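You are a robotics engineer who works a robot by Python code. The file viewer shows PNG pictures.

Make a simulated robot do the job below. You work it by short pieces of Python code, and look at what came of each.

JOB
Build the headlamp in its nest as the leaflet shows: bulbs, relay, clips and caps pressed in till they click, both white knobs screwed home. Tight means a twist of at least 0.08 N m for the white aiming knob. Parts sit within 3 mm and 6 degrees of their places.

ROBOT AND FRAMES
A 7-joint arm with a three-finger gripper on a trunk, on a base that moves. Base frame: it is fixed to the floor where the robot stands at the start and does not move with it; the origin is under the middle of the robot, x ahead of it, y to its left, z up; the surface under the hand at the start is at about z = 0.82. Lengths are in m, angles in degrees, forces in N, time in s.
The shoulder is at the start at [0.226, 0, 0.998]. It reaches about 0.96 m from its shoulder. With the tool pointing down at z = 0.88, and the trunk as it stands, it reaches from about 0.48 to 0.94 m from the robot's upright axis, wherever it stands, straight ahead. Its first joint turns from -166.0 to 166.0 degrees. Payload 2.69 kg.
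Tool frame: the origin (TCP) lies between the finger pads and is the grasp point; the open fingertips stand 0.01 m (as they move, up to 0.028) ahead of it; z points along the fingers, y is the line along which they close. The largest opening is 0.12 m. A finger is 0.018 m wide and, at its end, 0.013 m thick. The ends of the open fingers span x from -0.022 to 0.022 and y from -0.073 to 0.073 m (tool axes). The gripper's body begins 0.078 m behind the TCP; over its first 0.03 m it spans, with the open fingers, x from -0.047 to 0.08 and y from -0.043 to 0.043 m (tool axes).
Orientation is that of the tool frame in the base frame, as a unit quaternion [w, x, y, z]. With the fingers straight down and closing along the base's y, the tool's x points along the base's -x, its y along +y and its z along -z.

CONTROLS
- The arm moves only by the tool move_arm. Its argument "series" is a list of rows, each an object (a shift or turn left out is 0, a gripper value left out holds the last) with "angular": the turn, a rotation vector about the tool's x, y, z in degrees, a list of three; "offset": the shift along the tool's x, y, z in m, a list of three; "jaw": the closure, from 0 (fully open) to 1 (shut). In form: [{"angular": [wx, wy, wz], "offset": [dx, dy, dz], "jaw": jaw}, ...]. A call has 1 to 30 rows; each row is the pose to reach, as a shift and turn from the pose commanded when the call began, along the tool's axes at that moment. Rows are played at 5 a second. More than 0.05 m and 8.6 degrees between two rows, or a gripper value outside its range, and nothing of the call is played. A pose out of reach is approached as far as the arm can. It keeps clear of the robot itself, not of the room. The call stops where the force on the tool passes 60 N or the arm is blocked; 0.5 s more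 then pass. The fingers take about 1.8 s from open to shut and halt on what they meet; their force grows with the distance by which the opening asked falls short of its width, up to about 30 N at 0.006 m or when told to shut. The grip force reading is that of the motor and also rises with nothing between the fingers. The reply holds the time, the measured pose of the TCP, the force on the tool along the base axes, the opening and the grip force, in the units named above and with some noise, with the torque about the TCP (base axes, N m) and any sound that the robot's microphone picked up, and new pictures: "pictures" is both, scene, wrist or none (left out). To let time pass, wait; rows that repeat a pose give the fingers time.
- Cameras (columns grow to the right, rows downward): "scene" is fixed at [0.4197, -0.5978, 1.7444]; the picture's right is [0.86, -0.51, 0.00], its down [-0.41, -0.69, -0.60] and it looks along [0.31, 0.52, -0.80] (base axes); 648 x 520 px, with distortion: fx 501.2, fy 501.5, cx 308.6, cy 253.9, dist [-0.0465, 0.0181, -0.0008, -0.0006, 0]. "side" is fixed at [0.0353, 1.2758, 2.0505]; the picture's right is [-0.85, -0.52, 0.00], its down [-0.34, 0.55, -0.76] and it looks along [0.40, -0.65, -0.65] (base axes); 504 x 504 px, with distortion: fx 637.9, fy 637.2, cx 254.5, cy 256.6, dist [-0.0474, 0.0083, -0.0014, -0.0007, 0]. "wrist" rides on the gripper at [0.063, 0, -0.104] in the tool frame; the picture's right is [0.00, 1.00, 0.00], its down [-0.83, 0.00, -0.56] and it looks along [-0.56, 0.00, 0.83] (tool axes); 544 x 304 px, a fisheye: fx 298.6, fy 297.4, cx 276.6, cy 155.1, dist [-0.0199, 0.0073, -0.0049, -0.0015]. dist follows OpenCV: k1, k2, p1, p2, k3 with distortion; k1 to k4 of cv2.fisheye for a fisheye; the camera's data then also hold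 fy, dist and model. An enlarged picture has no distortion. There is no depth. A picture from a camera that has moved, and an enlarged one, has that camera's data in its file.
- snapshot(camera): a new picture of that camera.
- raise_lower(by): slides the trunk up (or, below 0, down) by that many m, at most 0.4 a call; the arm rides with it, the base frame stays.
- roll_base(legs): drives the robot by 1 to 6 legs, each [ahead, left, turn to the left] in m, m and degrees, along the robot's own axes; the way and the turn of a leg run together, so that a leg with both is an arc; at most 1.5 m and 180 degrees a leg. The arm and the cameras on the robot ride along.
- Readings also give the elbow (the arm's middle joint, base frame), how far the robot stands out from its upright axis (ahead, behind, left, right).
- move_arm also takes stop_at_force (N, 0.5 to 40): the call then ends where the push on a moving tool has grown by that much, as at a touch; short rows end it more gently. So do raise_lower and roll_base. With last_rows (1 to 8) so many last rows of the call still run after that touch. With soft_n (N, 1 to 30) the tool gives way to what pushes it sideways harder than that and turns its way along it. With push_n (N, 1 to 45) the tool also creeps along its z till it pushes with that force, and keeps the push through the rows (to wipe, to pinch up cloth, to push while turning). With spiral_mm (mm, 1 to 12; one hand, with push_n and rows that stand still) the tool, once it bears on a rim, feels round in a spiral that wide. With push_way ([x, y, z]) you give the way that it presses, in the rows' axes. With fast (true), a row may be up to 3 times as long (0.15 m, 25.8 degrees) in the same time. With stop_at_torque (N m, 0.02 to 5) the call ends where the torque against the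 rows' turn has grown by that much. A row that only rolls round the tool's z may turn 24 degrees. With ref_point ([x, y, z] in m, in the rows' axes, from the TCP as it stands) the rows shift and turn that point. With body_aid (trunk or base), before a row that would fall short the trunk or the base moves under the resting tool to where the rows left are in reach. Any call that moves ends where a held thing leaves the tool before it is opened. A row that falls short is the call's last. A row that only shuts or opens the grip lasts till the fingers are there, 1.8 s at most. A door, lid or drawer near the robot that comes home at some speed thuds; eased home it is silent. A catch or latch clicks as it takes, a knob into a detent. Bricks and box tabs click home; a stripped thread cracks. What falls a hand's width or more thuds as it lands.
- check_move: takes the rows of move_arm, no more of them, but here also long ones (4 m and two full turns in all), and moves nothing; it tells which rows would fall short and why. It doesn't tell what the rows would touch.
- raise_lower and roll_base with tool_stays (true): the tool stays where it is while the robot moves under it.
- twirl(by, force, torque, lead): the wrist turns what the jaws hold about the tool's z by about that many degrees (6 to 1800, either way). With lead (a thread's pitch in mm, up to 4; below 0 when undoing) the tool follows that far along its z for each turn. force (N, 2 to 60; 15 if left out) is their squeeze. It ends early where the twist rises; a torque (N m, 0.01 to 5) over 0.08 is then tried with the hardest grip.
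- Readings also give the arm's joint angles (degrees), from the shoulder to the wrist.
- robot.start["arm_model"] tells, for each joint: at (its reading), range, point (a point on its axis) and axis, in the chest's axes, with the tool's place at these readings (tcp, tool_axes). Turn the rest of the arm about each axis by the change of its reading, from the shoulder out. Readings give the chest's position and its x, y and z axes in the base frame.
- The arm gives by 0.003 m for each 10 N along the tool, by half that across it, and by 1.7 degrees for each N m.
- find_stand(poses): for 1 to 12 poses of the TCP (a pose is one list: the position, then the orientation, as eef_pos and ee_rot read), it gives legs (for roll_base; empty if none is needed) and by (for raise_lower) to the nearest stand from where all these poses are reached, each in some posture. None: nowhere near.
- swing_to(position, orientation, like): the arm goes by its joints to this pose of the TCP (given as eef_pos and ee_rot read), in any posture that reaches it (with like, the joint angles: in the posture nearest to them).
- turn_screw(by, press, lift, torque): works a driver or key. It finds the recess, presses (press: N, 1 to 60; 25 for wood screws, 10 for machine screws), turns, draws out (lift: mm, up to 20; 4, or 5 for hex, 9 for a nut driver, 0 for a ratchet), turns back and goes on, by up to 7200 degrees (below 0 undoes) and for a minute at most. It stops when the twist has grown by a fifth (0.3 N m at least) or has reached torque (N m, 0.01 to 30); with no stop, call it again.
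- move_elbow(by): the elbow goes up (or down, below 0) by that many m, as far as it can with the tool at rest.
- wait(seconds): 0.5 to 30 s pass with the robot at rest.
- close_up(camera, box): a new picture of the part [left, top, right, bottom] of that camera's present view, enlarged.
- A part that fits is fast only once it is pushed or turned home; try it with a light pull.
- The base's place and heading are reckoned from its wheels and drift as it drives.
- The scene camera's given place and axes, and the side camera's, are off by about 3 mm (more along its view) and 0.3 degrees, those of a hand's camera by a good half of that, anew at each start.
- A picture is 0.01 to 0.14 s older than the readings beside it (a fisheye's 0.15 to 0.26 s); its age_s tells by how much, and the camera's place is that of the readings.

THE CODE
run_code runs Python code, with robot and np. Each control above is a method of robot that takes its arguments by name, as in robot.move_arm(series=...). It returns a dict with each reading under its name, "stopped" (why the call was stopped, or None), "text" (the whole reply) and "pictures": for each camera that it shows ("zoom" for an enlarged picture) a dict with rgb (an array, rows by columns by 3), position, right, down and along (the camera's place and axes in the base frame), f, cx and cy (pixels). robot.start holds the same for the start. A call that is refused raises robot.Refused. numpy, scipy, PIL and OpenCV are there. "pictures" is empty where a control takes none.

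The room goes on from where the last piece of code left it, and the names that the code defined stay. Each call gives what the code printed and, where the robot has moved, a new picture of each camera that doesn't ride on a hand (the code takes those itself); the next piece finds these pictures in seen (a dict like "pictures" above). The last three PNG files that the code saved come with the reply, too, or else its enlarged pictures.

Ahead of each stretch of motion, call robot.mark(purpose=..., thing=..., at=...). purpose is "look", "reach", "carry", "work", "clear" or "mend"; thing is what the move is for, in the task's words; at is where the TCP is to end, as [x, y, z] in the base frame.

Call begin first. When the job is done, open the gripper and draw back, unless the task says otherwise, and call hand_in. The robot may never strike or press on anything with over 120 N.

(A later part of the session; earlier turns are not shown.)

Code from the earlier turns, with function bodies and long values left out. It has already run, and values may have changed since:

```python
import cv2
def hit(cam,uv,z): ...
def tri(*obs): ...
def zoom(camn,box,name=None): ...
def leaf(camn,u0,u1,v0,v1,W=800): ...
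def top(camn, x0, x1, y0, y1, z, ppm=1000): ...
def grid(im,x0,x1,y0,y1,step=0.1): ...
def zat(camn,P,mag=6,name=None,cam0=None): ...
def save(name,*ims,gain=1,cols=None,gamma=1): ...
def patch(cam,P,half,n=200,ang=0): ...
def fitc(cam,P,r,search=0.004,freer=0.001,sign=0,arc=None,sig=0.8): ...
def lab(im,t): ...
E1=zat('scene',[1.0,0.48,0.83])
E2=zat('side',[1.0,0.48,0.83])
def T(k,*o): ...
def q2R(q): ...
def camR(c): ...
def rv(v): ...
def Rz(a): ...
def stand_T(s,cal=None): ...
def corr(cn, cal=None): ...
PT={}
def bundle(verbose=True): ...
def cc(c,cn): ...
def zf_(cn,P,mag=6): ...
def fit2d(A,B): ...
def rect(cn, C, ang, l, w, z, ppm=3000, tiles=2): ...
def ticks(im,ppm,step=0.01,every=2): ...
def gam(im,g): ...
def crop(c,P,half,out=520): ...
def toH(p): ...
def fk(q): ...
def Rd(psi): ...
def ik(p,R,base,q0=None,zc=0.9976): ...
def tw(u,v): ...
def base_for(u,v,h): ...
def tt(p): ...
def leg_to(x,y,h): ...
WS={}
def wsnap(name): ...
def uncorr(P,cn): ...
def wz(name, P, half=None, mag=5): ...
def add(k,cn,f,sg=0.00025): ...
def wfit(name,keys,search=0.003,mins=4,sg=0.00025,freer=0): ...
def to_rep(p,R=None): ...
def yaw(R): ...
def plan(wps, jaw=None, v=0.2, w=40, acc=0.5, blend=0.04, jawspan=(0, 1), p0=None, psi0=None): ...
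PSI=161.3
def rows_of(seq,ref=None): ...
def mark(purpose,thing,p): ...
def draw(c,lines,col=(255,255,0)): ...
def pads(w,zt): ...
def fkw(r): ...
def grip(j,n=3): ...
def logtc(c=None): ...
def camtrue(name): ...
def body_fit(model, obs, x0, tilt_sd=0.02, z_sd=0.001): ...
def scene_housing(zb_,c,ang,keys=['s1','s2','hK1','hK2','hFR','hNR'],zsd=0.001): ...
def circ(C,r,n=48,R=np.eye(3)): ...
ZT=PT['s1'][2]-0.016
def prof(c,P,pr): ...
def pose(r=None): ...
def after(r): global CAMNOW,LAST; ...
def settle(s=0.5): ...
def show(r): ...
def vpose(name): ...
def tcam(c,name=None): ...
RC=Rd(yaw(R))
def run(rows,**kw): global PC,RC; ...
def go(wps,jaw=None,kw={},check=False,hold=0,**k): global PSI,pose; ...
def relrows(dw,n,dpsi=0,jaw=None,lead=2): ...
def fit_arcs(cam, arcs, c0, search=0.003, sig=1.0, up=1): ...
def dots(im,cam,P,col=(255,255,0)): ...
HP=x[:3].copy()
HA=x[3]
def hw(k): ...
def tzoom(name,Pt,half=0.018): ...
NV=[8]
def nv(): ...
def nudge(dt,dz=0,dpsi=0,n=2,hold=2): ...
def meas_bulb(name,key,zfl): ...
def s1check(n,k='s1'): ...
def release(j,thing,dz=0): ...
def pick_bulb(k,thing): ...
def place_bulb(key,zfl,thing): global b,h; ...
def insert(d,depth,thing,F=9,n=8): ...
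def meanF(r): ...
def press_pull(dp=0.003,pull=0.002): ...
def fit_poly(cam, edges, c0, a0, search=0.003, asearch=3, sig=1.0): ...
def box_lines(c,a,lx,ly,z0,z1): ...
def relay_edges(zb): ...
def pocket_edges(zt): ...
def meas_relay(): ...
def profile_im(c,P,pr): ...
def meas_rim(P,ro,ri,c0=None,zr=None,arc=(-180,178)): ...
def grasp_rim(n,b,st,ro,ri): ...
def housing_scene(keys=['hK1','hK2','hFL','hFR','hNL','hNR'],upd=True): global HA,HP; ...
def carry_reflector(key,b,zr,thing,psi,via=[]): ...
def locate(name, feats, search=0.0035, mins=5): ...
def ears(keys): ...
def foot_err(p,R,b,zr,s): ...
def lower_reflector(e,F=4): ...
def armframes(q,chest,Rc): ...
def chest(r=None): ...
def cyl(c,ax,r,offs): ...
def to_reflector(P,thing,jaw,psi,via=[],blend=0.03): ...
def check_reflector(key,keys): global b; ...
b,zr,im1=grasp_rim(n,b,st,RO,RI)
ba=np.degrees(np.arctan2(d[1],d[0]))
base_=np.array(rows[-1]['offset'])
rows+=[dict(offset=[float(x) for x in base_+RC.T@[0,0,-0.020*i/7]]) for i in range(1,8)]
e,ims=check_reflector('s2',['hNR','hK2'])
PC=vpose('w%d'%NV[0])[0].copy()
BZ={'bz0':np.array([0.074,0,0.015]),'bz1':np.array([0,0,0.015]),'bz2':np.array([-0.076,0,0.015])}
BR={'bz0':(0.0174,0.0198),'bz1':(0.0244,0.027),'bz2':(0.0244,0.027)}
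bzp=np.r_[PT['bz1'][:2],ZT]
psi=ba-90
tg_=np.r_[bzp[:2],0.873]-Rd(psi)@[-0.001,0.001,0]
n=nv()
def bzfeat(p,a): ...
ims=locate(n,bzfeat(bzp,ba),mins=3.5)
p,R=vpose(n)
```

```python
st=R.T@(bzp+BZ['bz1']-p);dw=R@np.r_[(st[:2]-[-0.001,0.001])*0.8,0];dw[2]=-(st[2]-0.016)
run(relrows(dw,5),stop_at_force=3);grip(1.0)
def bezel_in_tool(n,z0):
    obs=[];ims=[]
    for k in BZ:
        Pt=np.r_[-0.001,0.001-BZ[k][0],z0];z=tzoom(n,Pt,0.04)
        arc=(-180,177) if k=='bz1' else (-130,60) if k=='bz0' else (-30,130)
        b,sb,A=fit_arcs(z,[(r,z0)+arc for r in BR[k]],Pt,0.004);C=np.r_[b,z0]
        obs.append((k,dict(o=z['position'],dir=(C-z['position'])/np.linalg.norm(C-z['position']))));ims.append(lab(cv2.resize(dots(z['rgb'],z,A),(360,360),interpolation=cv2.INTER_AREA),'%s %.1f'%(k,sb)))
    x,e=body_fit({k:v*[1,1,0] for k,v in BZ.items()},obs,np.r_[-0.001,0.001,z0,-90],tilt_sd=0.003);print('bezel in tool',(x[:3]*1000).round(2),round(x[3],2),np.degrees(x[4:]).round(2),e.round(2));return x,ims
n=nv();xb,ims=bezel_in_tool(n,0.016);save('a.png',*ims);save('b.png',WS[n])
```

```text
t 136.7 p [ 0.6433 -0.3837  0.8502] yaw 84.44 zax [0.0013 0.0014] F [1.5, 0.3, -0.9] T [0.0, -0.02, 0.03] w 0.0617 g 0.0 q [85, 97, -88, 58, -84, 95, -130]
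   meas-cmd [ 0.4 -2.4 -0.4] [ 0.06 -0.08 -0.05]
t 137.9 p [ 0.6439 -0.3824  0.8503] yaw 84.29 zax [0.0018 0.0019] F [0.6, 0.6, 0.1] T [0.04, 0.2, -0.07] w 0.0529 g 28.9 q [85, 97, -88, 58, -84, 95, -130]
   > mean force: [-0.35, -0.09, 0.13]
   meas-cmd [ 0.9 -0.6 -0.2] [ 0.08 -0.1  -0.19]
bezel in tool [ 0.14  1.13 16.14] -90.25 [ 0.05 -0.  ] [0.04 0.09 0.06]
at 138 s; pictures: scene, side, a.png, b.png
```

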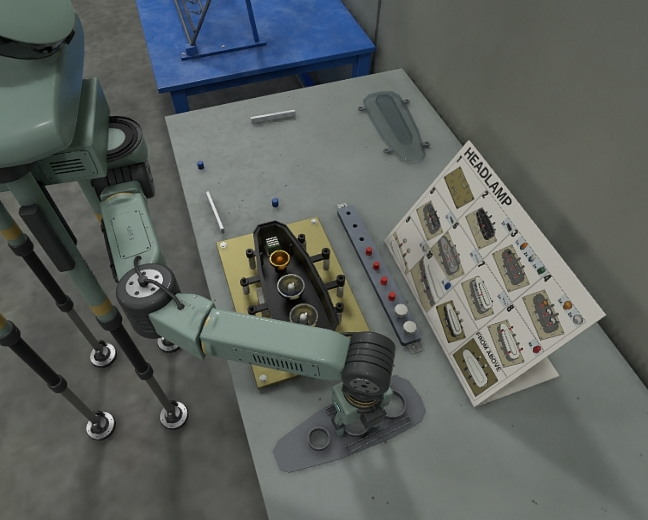

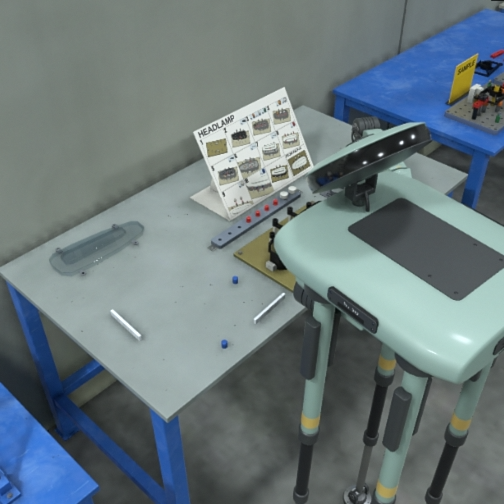

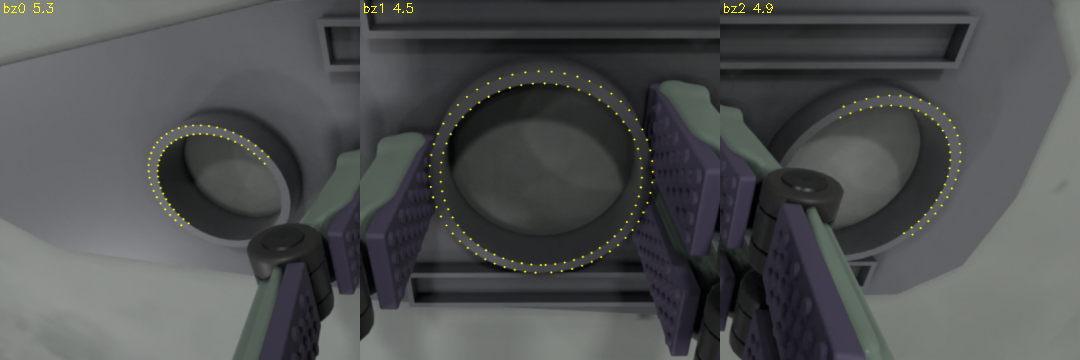

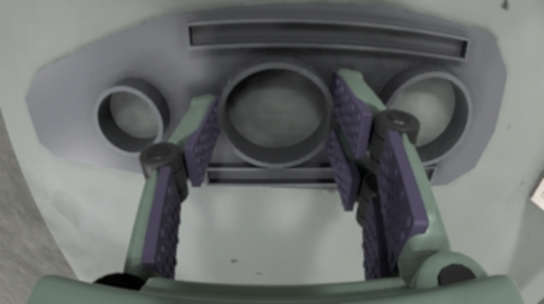

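```python
housing_scene(['hK1','hFL','hNL','hFR'])
psi=HA-90+(xb[3]+90)
tg_=np.r_[HP[:2],HP[2]+0.060+0.005+0.031]-Rd(psi)@np.r_[xb[:2],0]
mark('carry','bezel',np.r_[tg_[:2],HP[2]+0.045+0.031])
go([(np.r_[PC[:2],0.955],PSI),(np.r_[tg_[:2],0.955],psi),(tg_,psi)],blend=0.025,hold=3,check=True,v=0.15,w=35,acc=0.3)
n=nv();xb,ims=bezel_in_tool(n,0.016)
save('a.png',cv2.resize(WS[n]['rgb'],None,fx=2,fy=2,interpolation=cv2.INTER_CUBIC),gamma=.7);save('b.png',zat('scene',hw('s1')+[0,0,0.05],3),gamma=.7)
```

```text
housing [ 0.6738 -0.0913  0.8325] 79.63 [0.02 0.08 0.13 0.13]
23 every row is in reach
t 142.6 p [ 0.6728 -0.0911  0.9285] yaw -10.36 zax [ 0.0004 -0.0033] F [0.2, -0.4, -1.0] T [-0.02, 0.0, 0.02] w 0.0529 g 29.2 q [104, 110, -75, 118, -66, 93, 10]
   > mean force: [-0.1, -0.14, -0.79]
   meas-cmd [-1.1 -0.9  0.1] [-0.19 -0.02  0.27]
bezel in tool [ 0.16  1.1  16.15] -90.22 [ 0.04 -0.  ] [0.04 0.08 0.05]
at 143 s; pictures: scene, side, a.png, b.png
```

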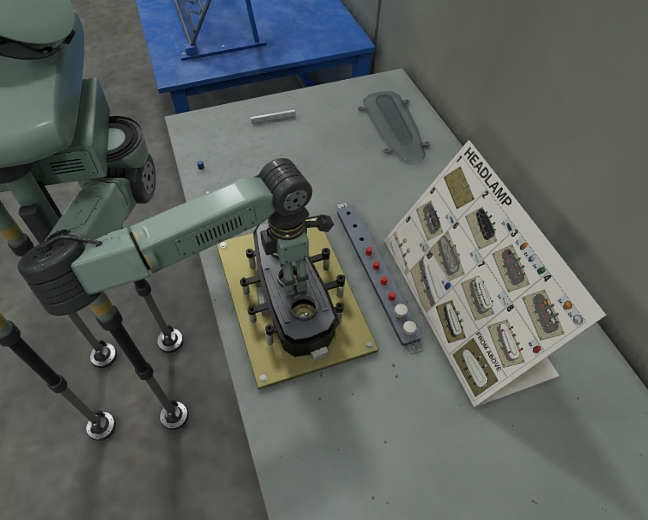

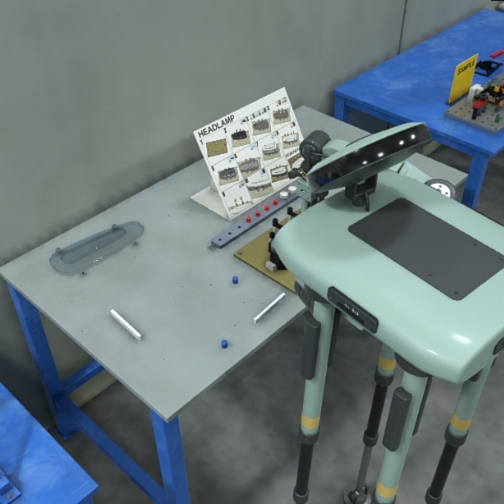

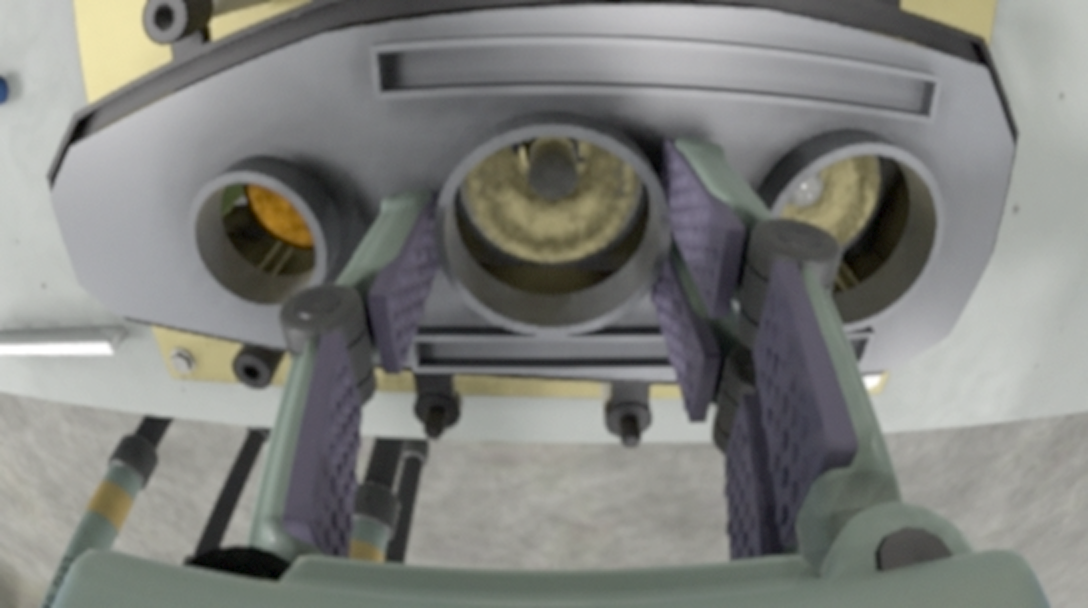

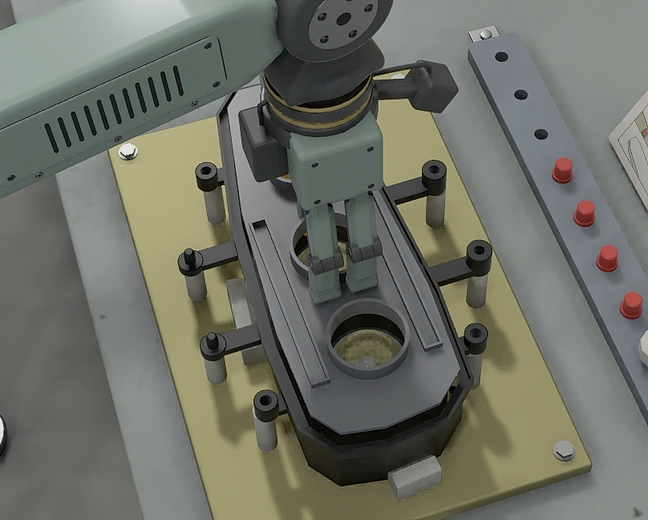

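```python
housing_scene(['hK1','hK2','hFR','hNL','hNR'])
ims=[]
for k,xy in {'hC1':(0.042,0.088),'hC2':(-0.028,0.092)}.items():
    P=hw([*xy,0.045]);f=fitc(zf_('scene',P),P,0.0087,search=0.003,sign=0,freer=0.0005);ims.append(gam(f['im'],.6))
    d=f['dir'];t=((P-f['o'])[:2]@d[:2])/(d[:2]@d[:2]);Q=f['o']+t*d;print(k,f['r'],Rz(-HA)@(Q-HP)*1000)
ims+=locate(n,ears(['hFL','hNL']),mins=4)
def bezel_world(n,xb):
    p,R=vpose(n);c=p+R@xb[:3];d=R@Rz(xb[3])[:,0];return c,np.degrees(np.arctan2(d[1],d[0])),R
c,a,R=bezel_world(n,xb);print('wrist: bezel in housing',Rz(-HA)@(c-HP)*1000,a-HA,R[:2,2])
P=c+Rz(a)@[-0.076,0,0];z=zf_('scene',P);bb,sb,A=fit_arcs(z,[(r,P[2],-180,177) for r in BR['bz2']],P,0.003);print('scene: bz2 seen-pred',Rz(-HA)[:2,:2]@(bb-P[:2])*1000,sb)
save('a.png',*ims)
```

```text
housing [ 0.6739 -0.0912  0.8325] 79.61 [0.1  0.08 0.03 0.06 0.13]
hC1 0.008788350199949418 [42.00405262 88.03381466 45.69202435]
hC2 0.008289090908366423 [-28.00205577  91.98399723  44.68358764]
view shift [1.65 1.42 0.56] [ 0.05  0.04 -0.11] {'hFL': np.float64(0.05), 'hNL': np.float64(0.08)}
wrist: bezel in housing [ 0.46341575 -0.41304321 80.50326105] 0.14968445020721788 [-0.00027694 -0.00242061]
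scene: bz2 seen-pred [-0.01714498 -0.23435577] 4.817204297424524
at 143 s; pictures: a.png
```

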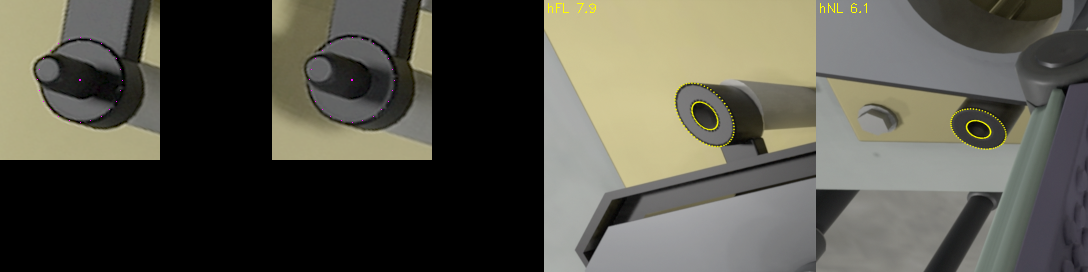

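```python
dw=Rz(HA)@[-0.0003,0.0004,-0.024]
run(relrows(dw,10,dpsi=-0.2,lead=4),stop_at_force=4)
n=nv();xb,ims=bezel_in_tool(n,0.016);ims=locate(n,ears(['hFL','hNL']),mins=4)
c,a,R=bezel_world(n,xb);print('wrist: bezel in housing',Rz(-HA)@(c-HP)*1000,a-HA,R[:2,2])
save('a.png',cv2.resize(WS[n]['rgb'],None,fx=2,fy=2,interpolation=cv2.INTER_CUBIC),gamma=.7);save('b.png',zat('scene',hw('s1')+[0,0,0.05],3),gamma=.7)
```

```text
t 145.3 p [ 0.6732 -0.0898  0.907 ] yaw -10.93 zax [-0.0011 -0.0006] F [-0.1, 0.3, 0.4] T [0.06, -0.04, 0.02] w 0.0529 g 29.3 q [104, 108, -78, 120, -68, 91, 10]
   > stopped in row 10: the force on the tool changed by as much as was asked; the commanded pose now lies on the row's line, as far along as the tool got
   meas-cmd [0. 0. 0.] [-0.01  0.06 -0.14]
bezel in tool [ 0.18  1.08 16.13] -90.24 [ 0.07 -0.  ] [0.06 0.11 0.07]
view shift [ 0.62 -0.41  0.56] [ 0.02 -0.03  0.03] {'hFL': np.float64(0.05), 'hNL': np.float64(0.04)}
wrist: bezel in housing [-0.11375695  0.13735631 58.94626266] -0.2624052074206702 [-0.00055368 -0.0001948 ]
at 145 s; pictures: scene, side, a.png, b.png
```

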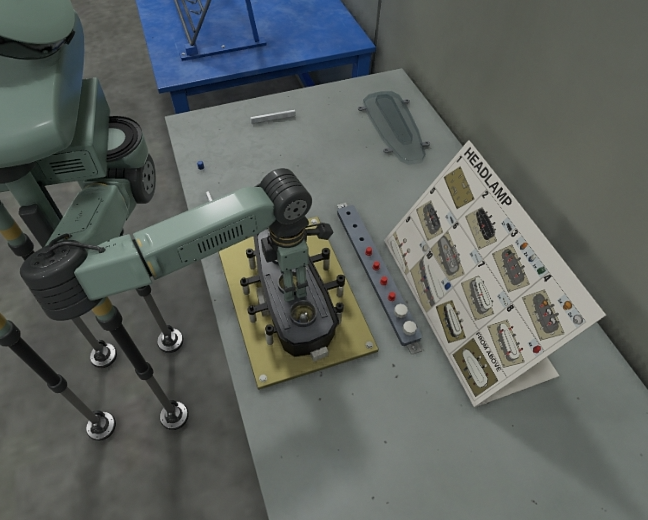

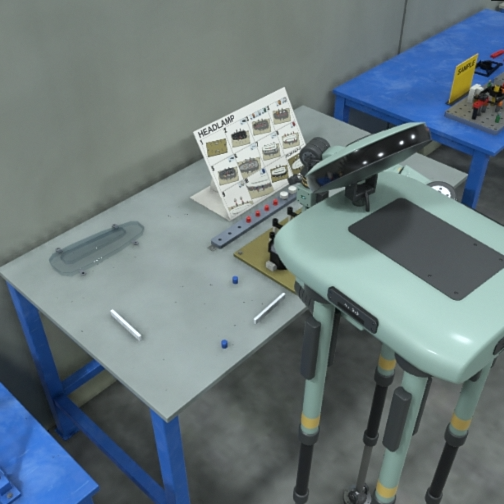

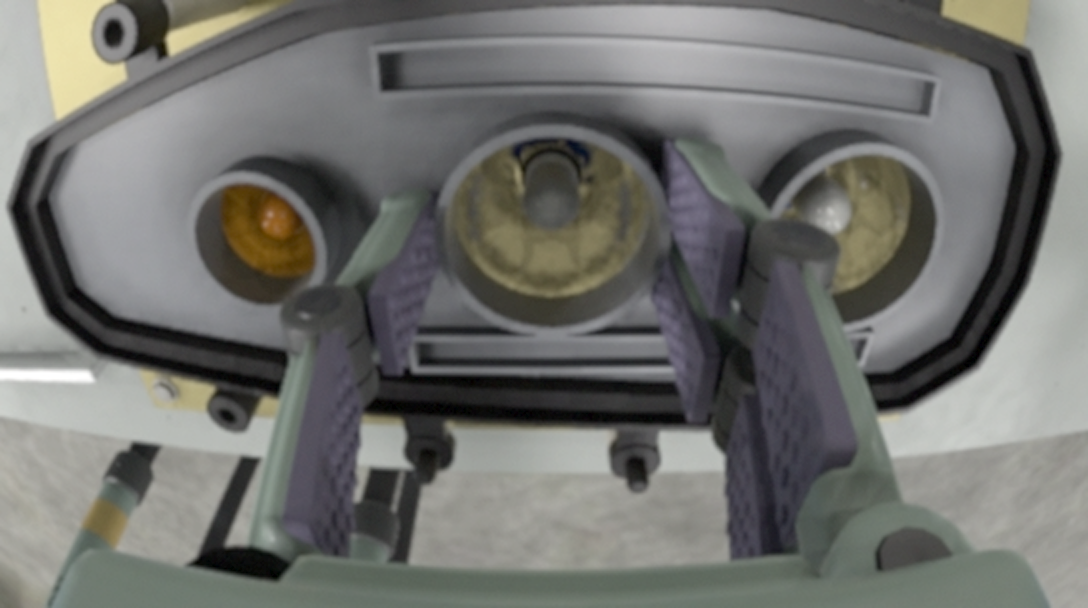

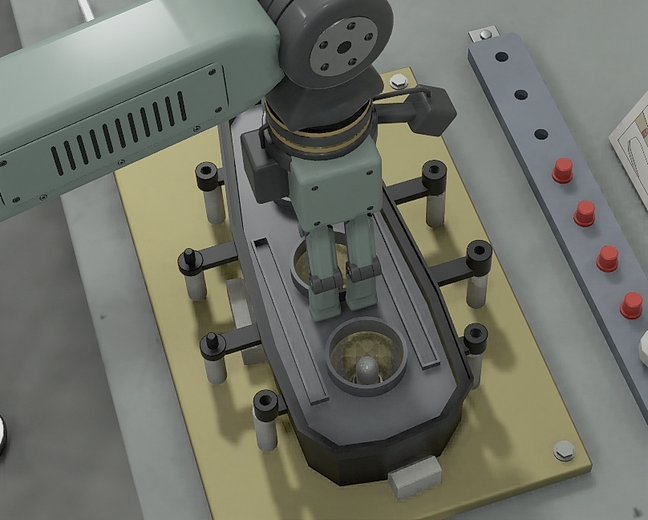

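```python
PC=vpose(n)[0].copy()
E1c,E2c=cc(E1,'scene'),cc(E2,'side')
ga=tri((E1c,(84,324)),(E2c,(1137-648,352)))[0];gb=tri((E1c,(345,281)),(E2c,(972-648,203)))[0];print(ga,gb,np.linalg.norm(gb-ga),ga[2]-ZT)
g0=(ga+gb)/2;g0a=np.degrees(np.arctan2(*(gb-ga)[[1,0]]));print(g0,g0a)
L=box_lines(g0,g0a,0.065,0.004,ZT,ZT+0.016)
ims=[]
for e in(ga,gb):
    for cn in('scene','side'):ims.append(draw(crop(zf_(cn,e),e-[0,0,0.008],40,400),L))
save('a.png',*ims)
save('b.png',ticks(gam(rect('scene',hw([-0.029,0,0]),HA,0.16,0.13,HP[2]+0.052,6000),.7),6000,0.005,2))
```

```text
[0.8632 0.4809 0.8392] [0.9863 0.4474 0.8375] 0.1275882047839846 0.01874856500793376
[0.92475 0.46415 0.83835] -15.22360720918388
at 145 s; pictures: a.png, b.png
```

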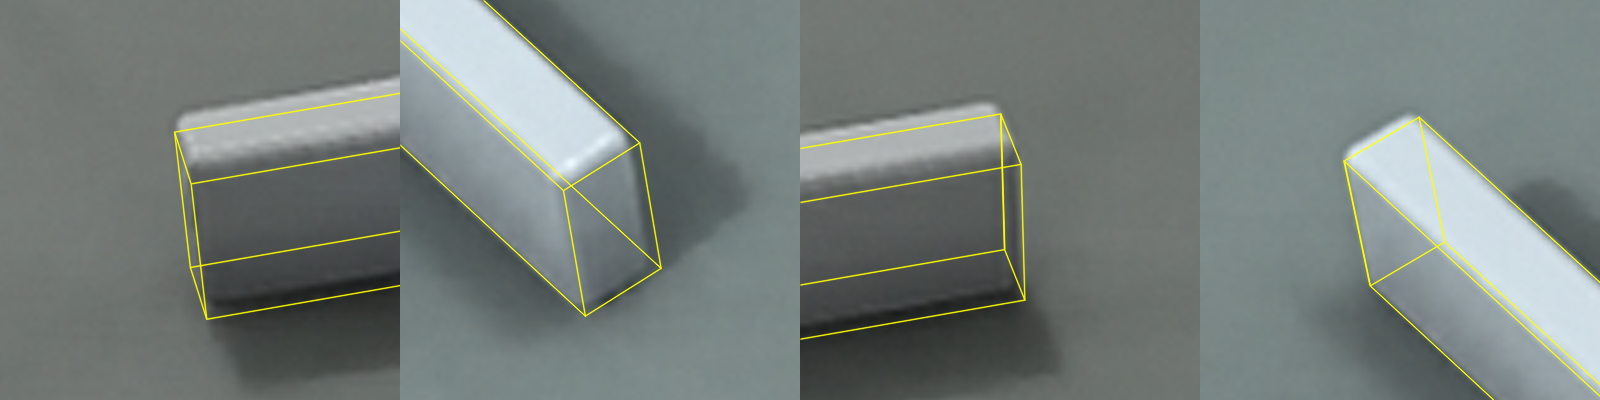

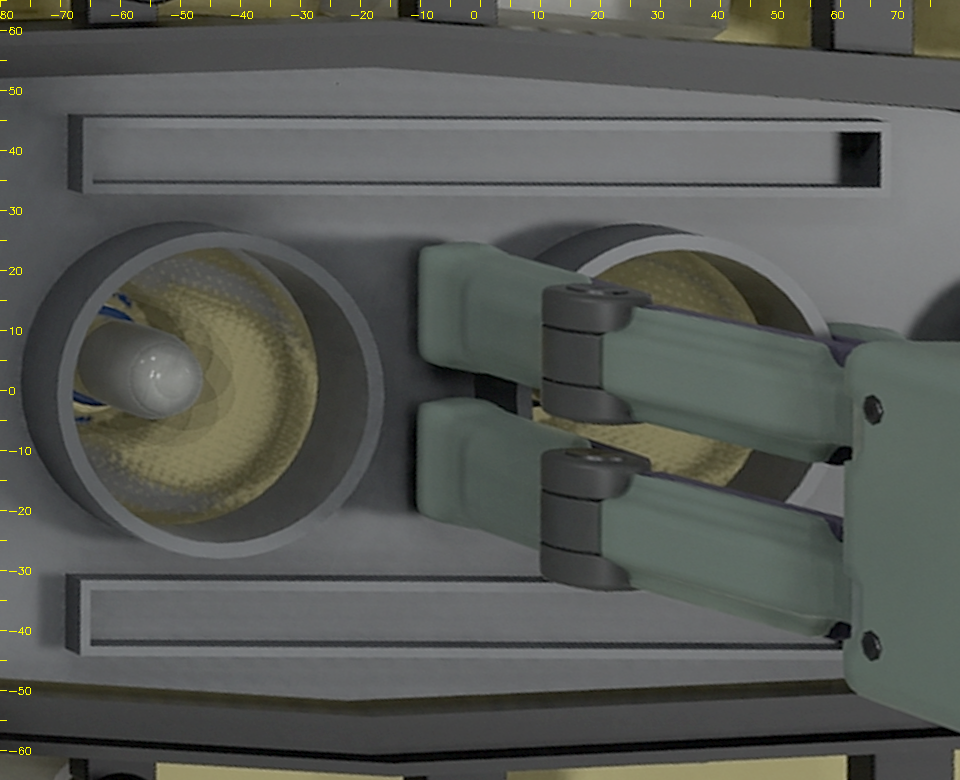

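```python
release(0.5,'bezel',0.0005)
GH=0.0172
g0=np.r_[g0[:2]+[0.0003,0.0005],ZT]
tg_=np.r_[g0[:2],ZT+GH+0.038]-Rd(g0a)@[-0.001,0.0008,0]
mark('reach','light guide',np.r_[tg_[:2],ZT+GH+0.0215])
go([(np.r_[PC[:2],0.945],PSI),(np.r_[tg_[:2],0.935],g0a),(tg_,g0a)],jaw=0.82,jawspan=(0.3,0.7),blend=0.03,hold=2,check=True,v=0.22)
n=nv()
def guide_edges(zt):
    return [([-.06,s*.004,zt],[.05,s*.004,zt],[0,s,0],1) for s in(-1,1)]+[([-.0648,-.004,zt],[-.0648,.004,zt],[-1,0,0],1)]*3
p,R=vpose(n);st=R.T@(g0+[0,0,GH]-p);print(st)
z=tcam(cc(zoom('wrist',[150,0,400,260]),n),n)
save('a.png',draw(z,box_lines(st,0,0.065,0.004,st[2],st[2]+GH)),zat('scene',hw('s1')+[0,0,0.04],3.5))
```

```text
t 145.8 p [ 0.6732 -0.0898  0.907 ] yaw -10.92 zax [-0.001  -0.0005] F [0.1, 0.4, -0.2] T [0.0, -0.03, 0.02] w 0.0602 g 0.0 q [104, 108, -78, 120, -68, 91, 10]
   meas-cmd [-0.6  0.4 -0.1] [ 0.    0.05 -0.12]
20 every row is in reach
t 149.9 p [0.927  0.4659 0.8745] yaw -15.67 zax [0.0013 0.0052] F [-0.1, -0.9, -0.8] T [0.02, 0.01, 0.02] w 0.0212 g 0.1 q [7, 107, -89, 100, -73, 88, 89]
   > mean force: [-0.08, -0.1, 0.48]
   meas-cmd [ 0.8  0.7 -1.1] [ 0.3  -0.07 -0.44]
[-0.00152568  0.0019131   0.03685099]
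at 150 s; pictures: scene, side, a.png
```

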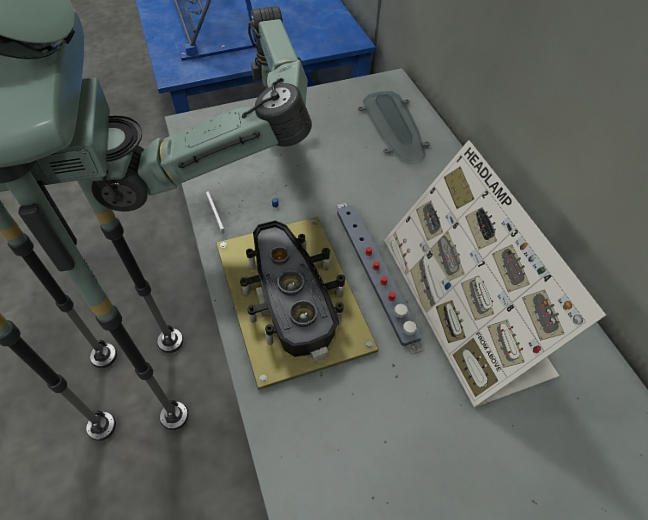

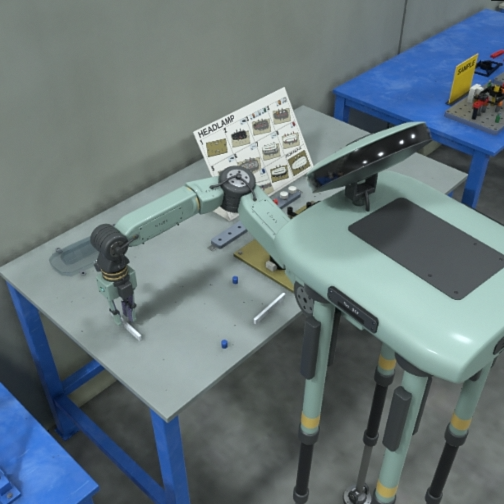

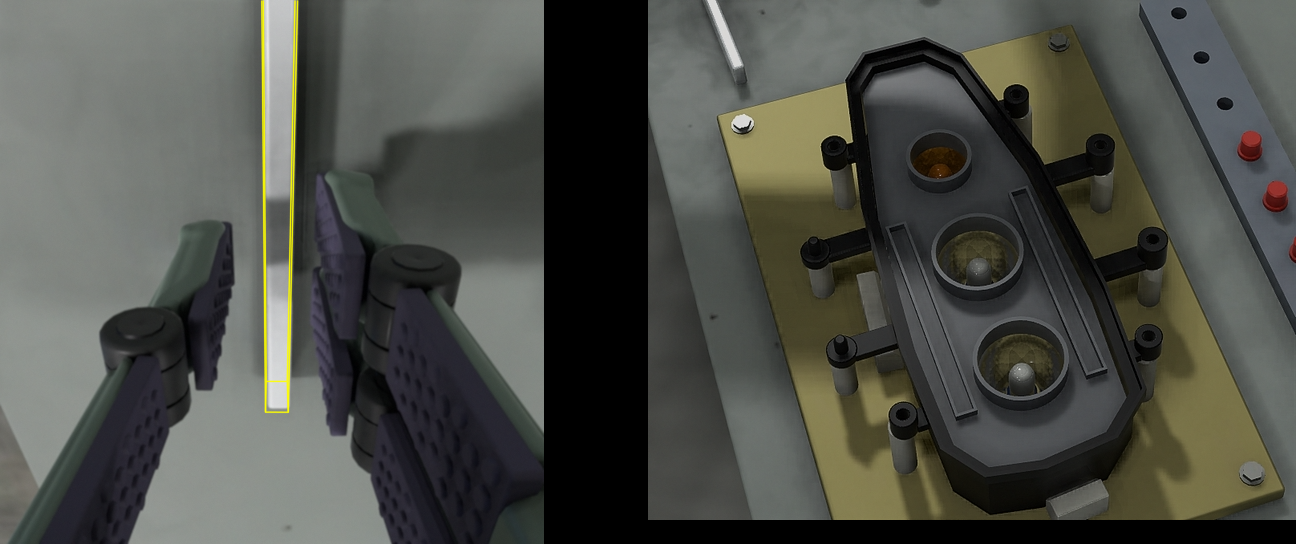

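```python
b,a,sb,A=fit_poly(z,guide_edges(st[2]),st,0,search=0.003,asearch=2);print(b*1000,a,sb)
zt_=st[2]+0.0005
dw=R@np.r_[(b-[-0.001,0.0008])*0.8,0];dw[2]=-(zt_-0.021)
run(relrows(dw,4,dpsi=-a));grip(1.0)
n=nv();z=tcam(cc(zoom('wrist',[200,20,350,250]),n),n)
b,a,sb,A=fit_poly(z,guide_edges(0.021),[-.001,.0008],0,search=0.003,asearch=2);print(b*1000,a,sb)
p,R=vpose(n);zs=crop(zf_('side',g0+[0,0,.02]),g0+[0,0,.02],110)
save('a.png',dots(z['rgb'],z,A),tzoom(n,[0,0,0.021],0.015),draw(zs,box_lines(g0,g0a,0.065,0.004,ZT,ZT+GH)+[np.array(l)@R.T+p for l in pads(0.008,0.027)]))
```

```text
[0.21873894 2.35662242] -0.20692690731365881 6.580086595058651
t 151.0 p [0.9256 0.4639 0.8595] yaw -15.00 zax [0.0004 0.0038] F [1.1, 0.1, -0.7] T [0.0, -0.03, 0.03] w 0.0212 g 0.1 q [8, 106, -90, 100, -74, 87, 88]
   meas-cmd [-1.4  0.1  0.5] [ 0.17 -0.01  0.08]
t 152.8 p [0.9255 0.4639 0.8596] yaw -15.00 zax [0.0006 0.0038] F [-0.3, 0.4, -1.1] T [-0.01, 0.0, 0.02] w 0.0081 g 29.5 q [8, 106, -90, 100, -74, 87, 88]
   > mean force: [-0.07, -0.06, 0.03]
   meas-cmd [-1.2  0.1  0.5] [ 0.15 -0.02  0.07]
[-1.02239192  0.58810786] -0.11458059773504081 5.909763637754024
at 153 s; pictures: scene, side, a.png
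```

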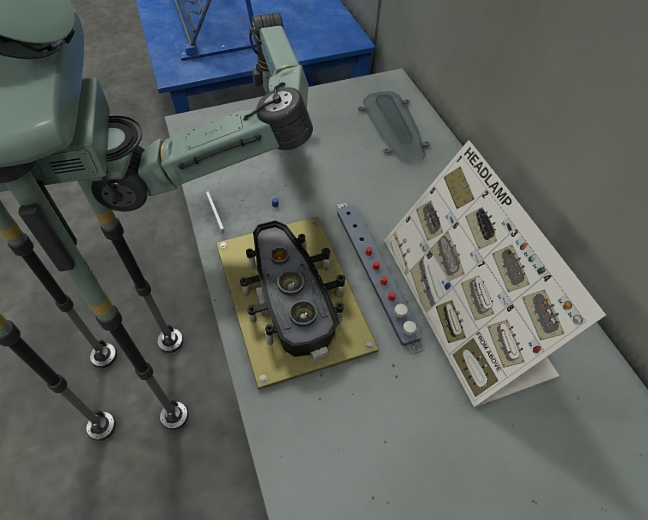

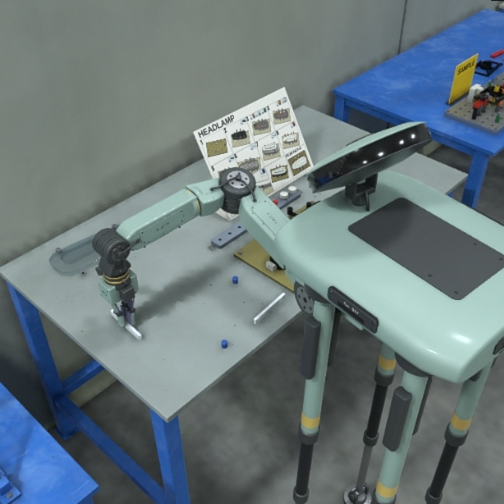

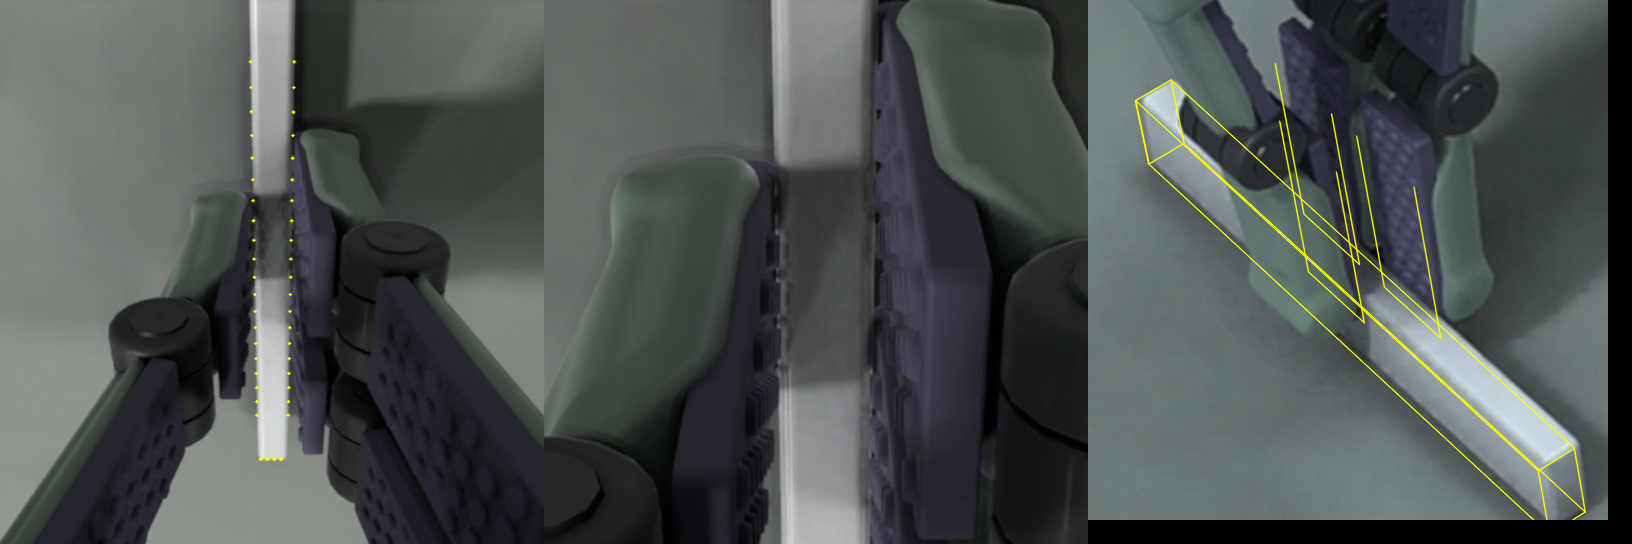

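```python
housing_scene()
def bezel_scene():
    global BP,BA
    obs=[]
    for k in BZ:
        P=hw(BZ[k]+[0,0,0.044]);z=zf_('scene',P);bb,sb,A=fit_arcs(z,[(r,P[2],-180,177) for r in BR[k]],P,0.003);C=np.r_[bb,P[2]]
        if sb>3.5:obs.append((k,dict(o=z['position'],dir=(C-z['position'])/np.linalg.norm(C-z['position']))))
    x,e=body_fit(BZ,obs,np.r_[HP+[0,0,0.044],HA],z_sd=1e-5,tilt_sd=1e-4);BP=x[:3].copy();BA=x[3];print('bezel in housing',(Rz(-HA)@(BP-HP)*1000).round(2),round(BA-HA,2),e.round(2))
bezel_scene()
def bw(v): return BP+Rz(BA)@np.array(v)
def chan_edges(zt,rear=True,front=True,xr=(-.06,.06)):
    E=[]
    for s in(-1,1):E+=[([xr[0],s*.0046,zt],[xr[1],s*.0046,zt],[0,s,0]),([xr[0],s*.0062,zt],[xr[1],s*.0062,zt],[0,s,0])]
    for s,on in((-1,rear),(1,front)):
        if on:E+=[([s*.0657,-.0046,zt],[s*.0657,.0046,zt],[s,0,0]),([s*.0673,-.006,zt],[s*.0673,.006,zt],[s,0,0])]*3
    return E
ims=[]
for sy in(-1,1):
    P=bw([-0.0285,sy*0.0384,0.008]);z=zf_('scene',P);c,a_,sb,A=fit_poly(z,chan_edges(P[2]),P,BA,search=0.0015,asearch=0.5);print(Rz(-BA)@(np.r_[c,P[2]]-BP)*1000,a_-BA,sb);ims.append(dots(gam(z['rgb'],.7),z,A))
save('a.png',*ims)
gb_,ga_=b.copy(),a
ch=bw([-0.0285,-0.0384,0.008]);psi=BA+ga_
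tg_=np.r_[ch[:2],ch[2]+0.004+GH+0.021]-Rd(psi)@np.r_[gb_,0]
mark('carry','light guide',tg_-[0,0,0.008])
go([(np.r_[PC[:2],0.93],PSI),(np.r_[tg_[:2],0.955],psi),(tg_,psi)],blend=0.025,hold=3,check=True,v=0.2,acc=0.35)
n=nv();z=tcam(cc(zoom('wrist',[200,20,350,250]),n),n)
save('b.png',z,zat('scene',ch+[0,0,0.01]),gamma=0.8)
```

```text
housing [ 0.674  -0.0911  0.8325] 79.57 [0.07 0.09 0.11 0.1  0.09 0.19]
bezel in housing [-0.07  0.18 44.  ] -0.23 [0.03 0.07 0.09]
[-28.03137883 -38.57323001   8.        ] -0.005872988770732945 5.908511011044879
[-28.02798047  38.44811365   8.        ] -0.0018699565049473676 5.841465102789451
24 every row is in reach
t 157.7 p [ 0.7049 -0.1254  0.9253] yaw 79.02 zax [0.0005 0.0017] F [0.6, -0.5, -0.2] T [0.0, 0.0, 0.01] w 0.0081 g 28.9 q [95, 103, -75, 109, -72, 100, -81]
   > mean force: [0.06, 0.22, -0.28]
   meas-cmd [-0.9 -0.3 -1.4] [ 0.1  -0.03 -0.21]
at 158 s; pictures: scene, side, a.png, b.png
```

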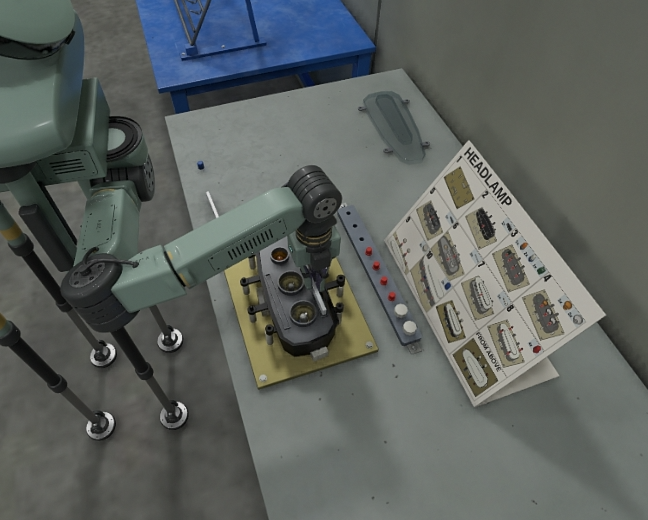

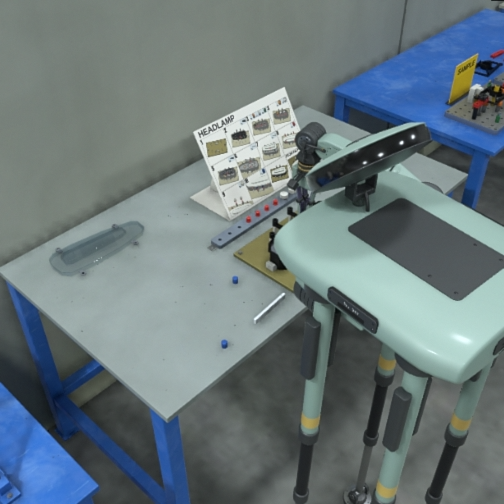

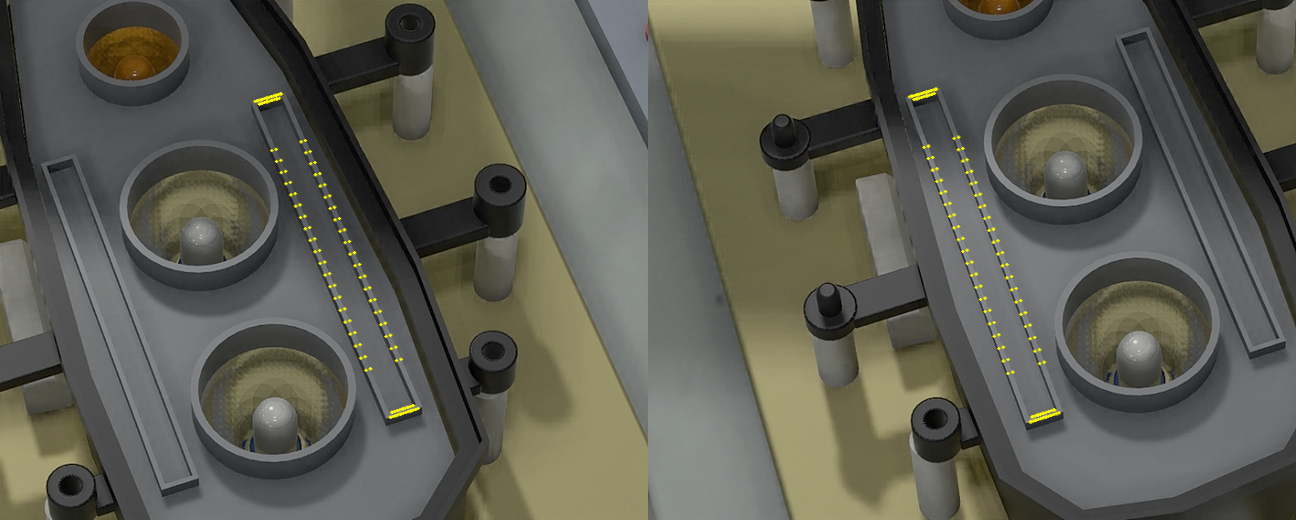

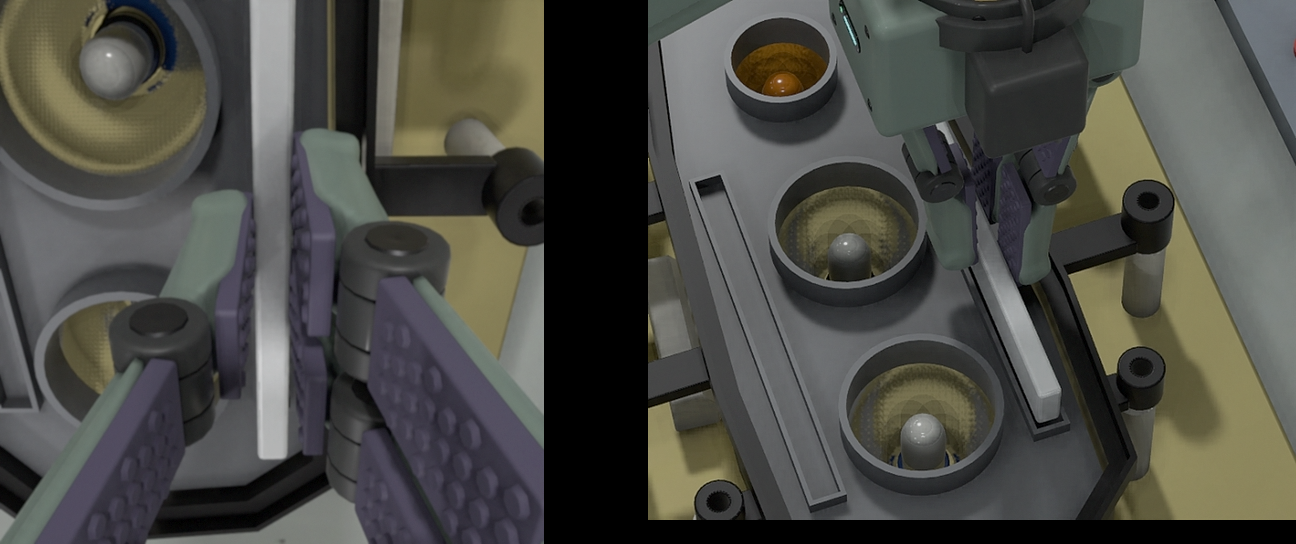

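```python
def collars(keys): return [(k,bw(BZ[k]),[(r,0) for r in BR[k]]) for k in keys]
def guide_scene_edges(zt):
    return [([-.064,s*.004,zt],[-.025,s*.004,zt],[0,s,0],1) for s in(-1,1)]+[([-.0648,-.004,zt],[-.0648,.004,zt],[-1,0,0],0)]*2+[([-.0648,-.004,zt-GH],[-.0648,.004,zt-GH],[-1,0,0],1)]*3
def check_guide(feats,ch,zg=0.021):
    n=nv();ims=locate(n,feats,mins=3.6)
    z=tcam(cc(zoom('wrist',[200,20,350,250]),n),n)
    b,a,sb,A=fit_poly(z,guide_edges(zg),gb_,ga_,search=0.002,asearch=1)
    p,R=vpose(n);c=p+R@np.r_[b,zg];d=R@Rz(a)[:,0];ang=np.degrees(np.arctan2(d[1],d[0]))
    e=Rz(-BA)@(c-ch);print('wrist: guide-channel',(e*1000).round(2),'gap',round((e[2]-GH)*1000,2),'ang',round(ang-BA,2),'in tool',(b*1000).round(2),round(a,2),round(sb,1))
    zs=zf_('scene',ch);c2,a2,s2,A2_=fit_poly(zs,guide_scene_edges(c[2]),c,ang,search=0.003,asearch=0);e2=Rz(-BA)[:2,:2]@(c2-ch[:2]);print('scene:',(e2*1000).round(2),round(s2,1))
    zs=crop(zs,c+Rz(BA)@[-0.05,0,-0.01],70)
    return e,e2,ang-BA,ims+[dots(zs['rgb'],zs,A2_)]
ch=bw([-0.028,-0.0385,0.008])
e,e2,ea,ims=check_guide(ears(['hK2','hNR'])+collars(['bz1']),ch);save('a.png',*ims,cols=2)
```

```text
view shift [0.81 0.79 2.54] [-0.03 -0.06 -0.13] {'hK2': np.float64(0.22), 'hNR': np.float64(0.09), 'bz1': np.float64(0.37)}
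wrist: guide-channel [-0.33  0.32 22.38] gap 5.18 ang -0.34 in tool [-1.39  0.55] -0.11 6.6
scene: [-1.98  0.62] 7.8
at 158 s; pictures: a.png
```

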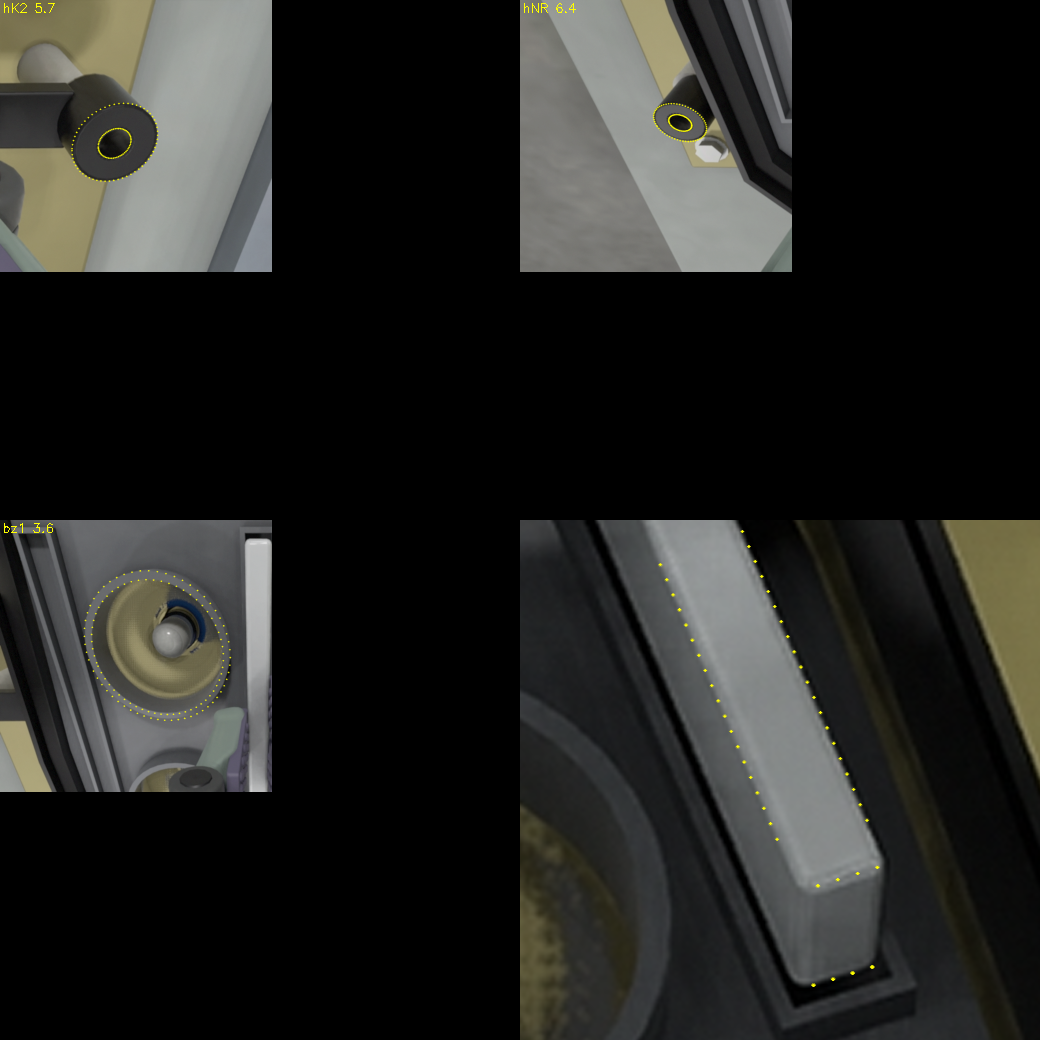

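```python
def guide_err(e,e2,ea):
    d=(e[0]-e2[0])/1.56;x=e[0]-1.03*d;return np.array([x,e[1],e[2]-GH-d])
E=guide_err(e,e2,ea);print(E*1000)
rows=relrows(Rz(BA)@[-E[0]*0.9,-E[1],-0.002],4,dpsi=-ea,lead=1);run(rows+rows[-1:])
e,e2,ea,ims=check_guide(ears(['hK2','hNR'])+collars(['bz1']),ch);E=guide_err(e,e2,ea);print(E*1000);save('a.png',ims[-1])
```

```text
[-1.42250347  0.32316403  4.11970162]
t 158.8 p [ 0.7059 -0.1243  0.9245] yaw 79.47 zax [0.    0.002] F [0.3, -0.1, 0.0] T [0.0, 0.0, 0.01] w 0.0081 g 29.9 q [95, 103, -75, 109, -72, 100, -81]
   meas-cmd [-0.4 -0.3  0.1] [ 0.1   0.   -0.07]
view shift [0.59 0.27 2.06] [-0.01 -0.1  -0.1 ] {'hK2': np.float64(0.19), 'hNR': np.float64(0.05), 'bz1': np.float64(0.22)}
wrist: guide-channel [ 0.46 -0.3  21.08] gap 3.88 ang 0.14 in tool [-1.37  0.56] -0.12 6.6
scene: [-1.07  0.04] 7.7
[-0.55111898 -0.29543162  2.89937493]
at 159 s; pictures: scene, side, a.png
```

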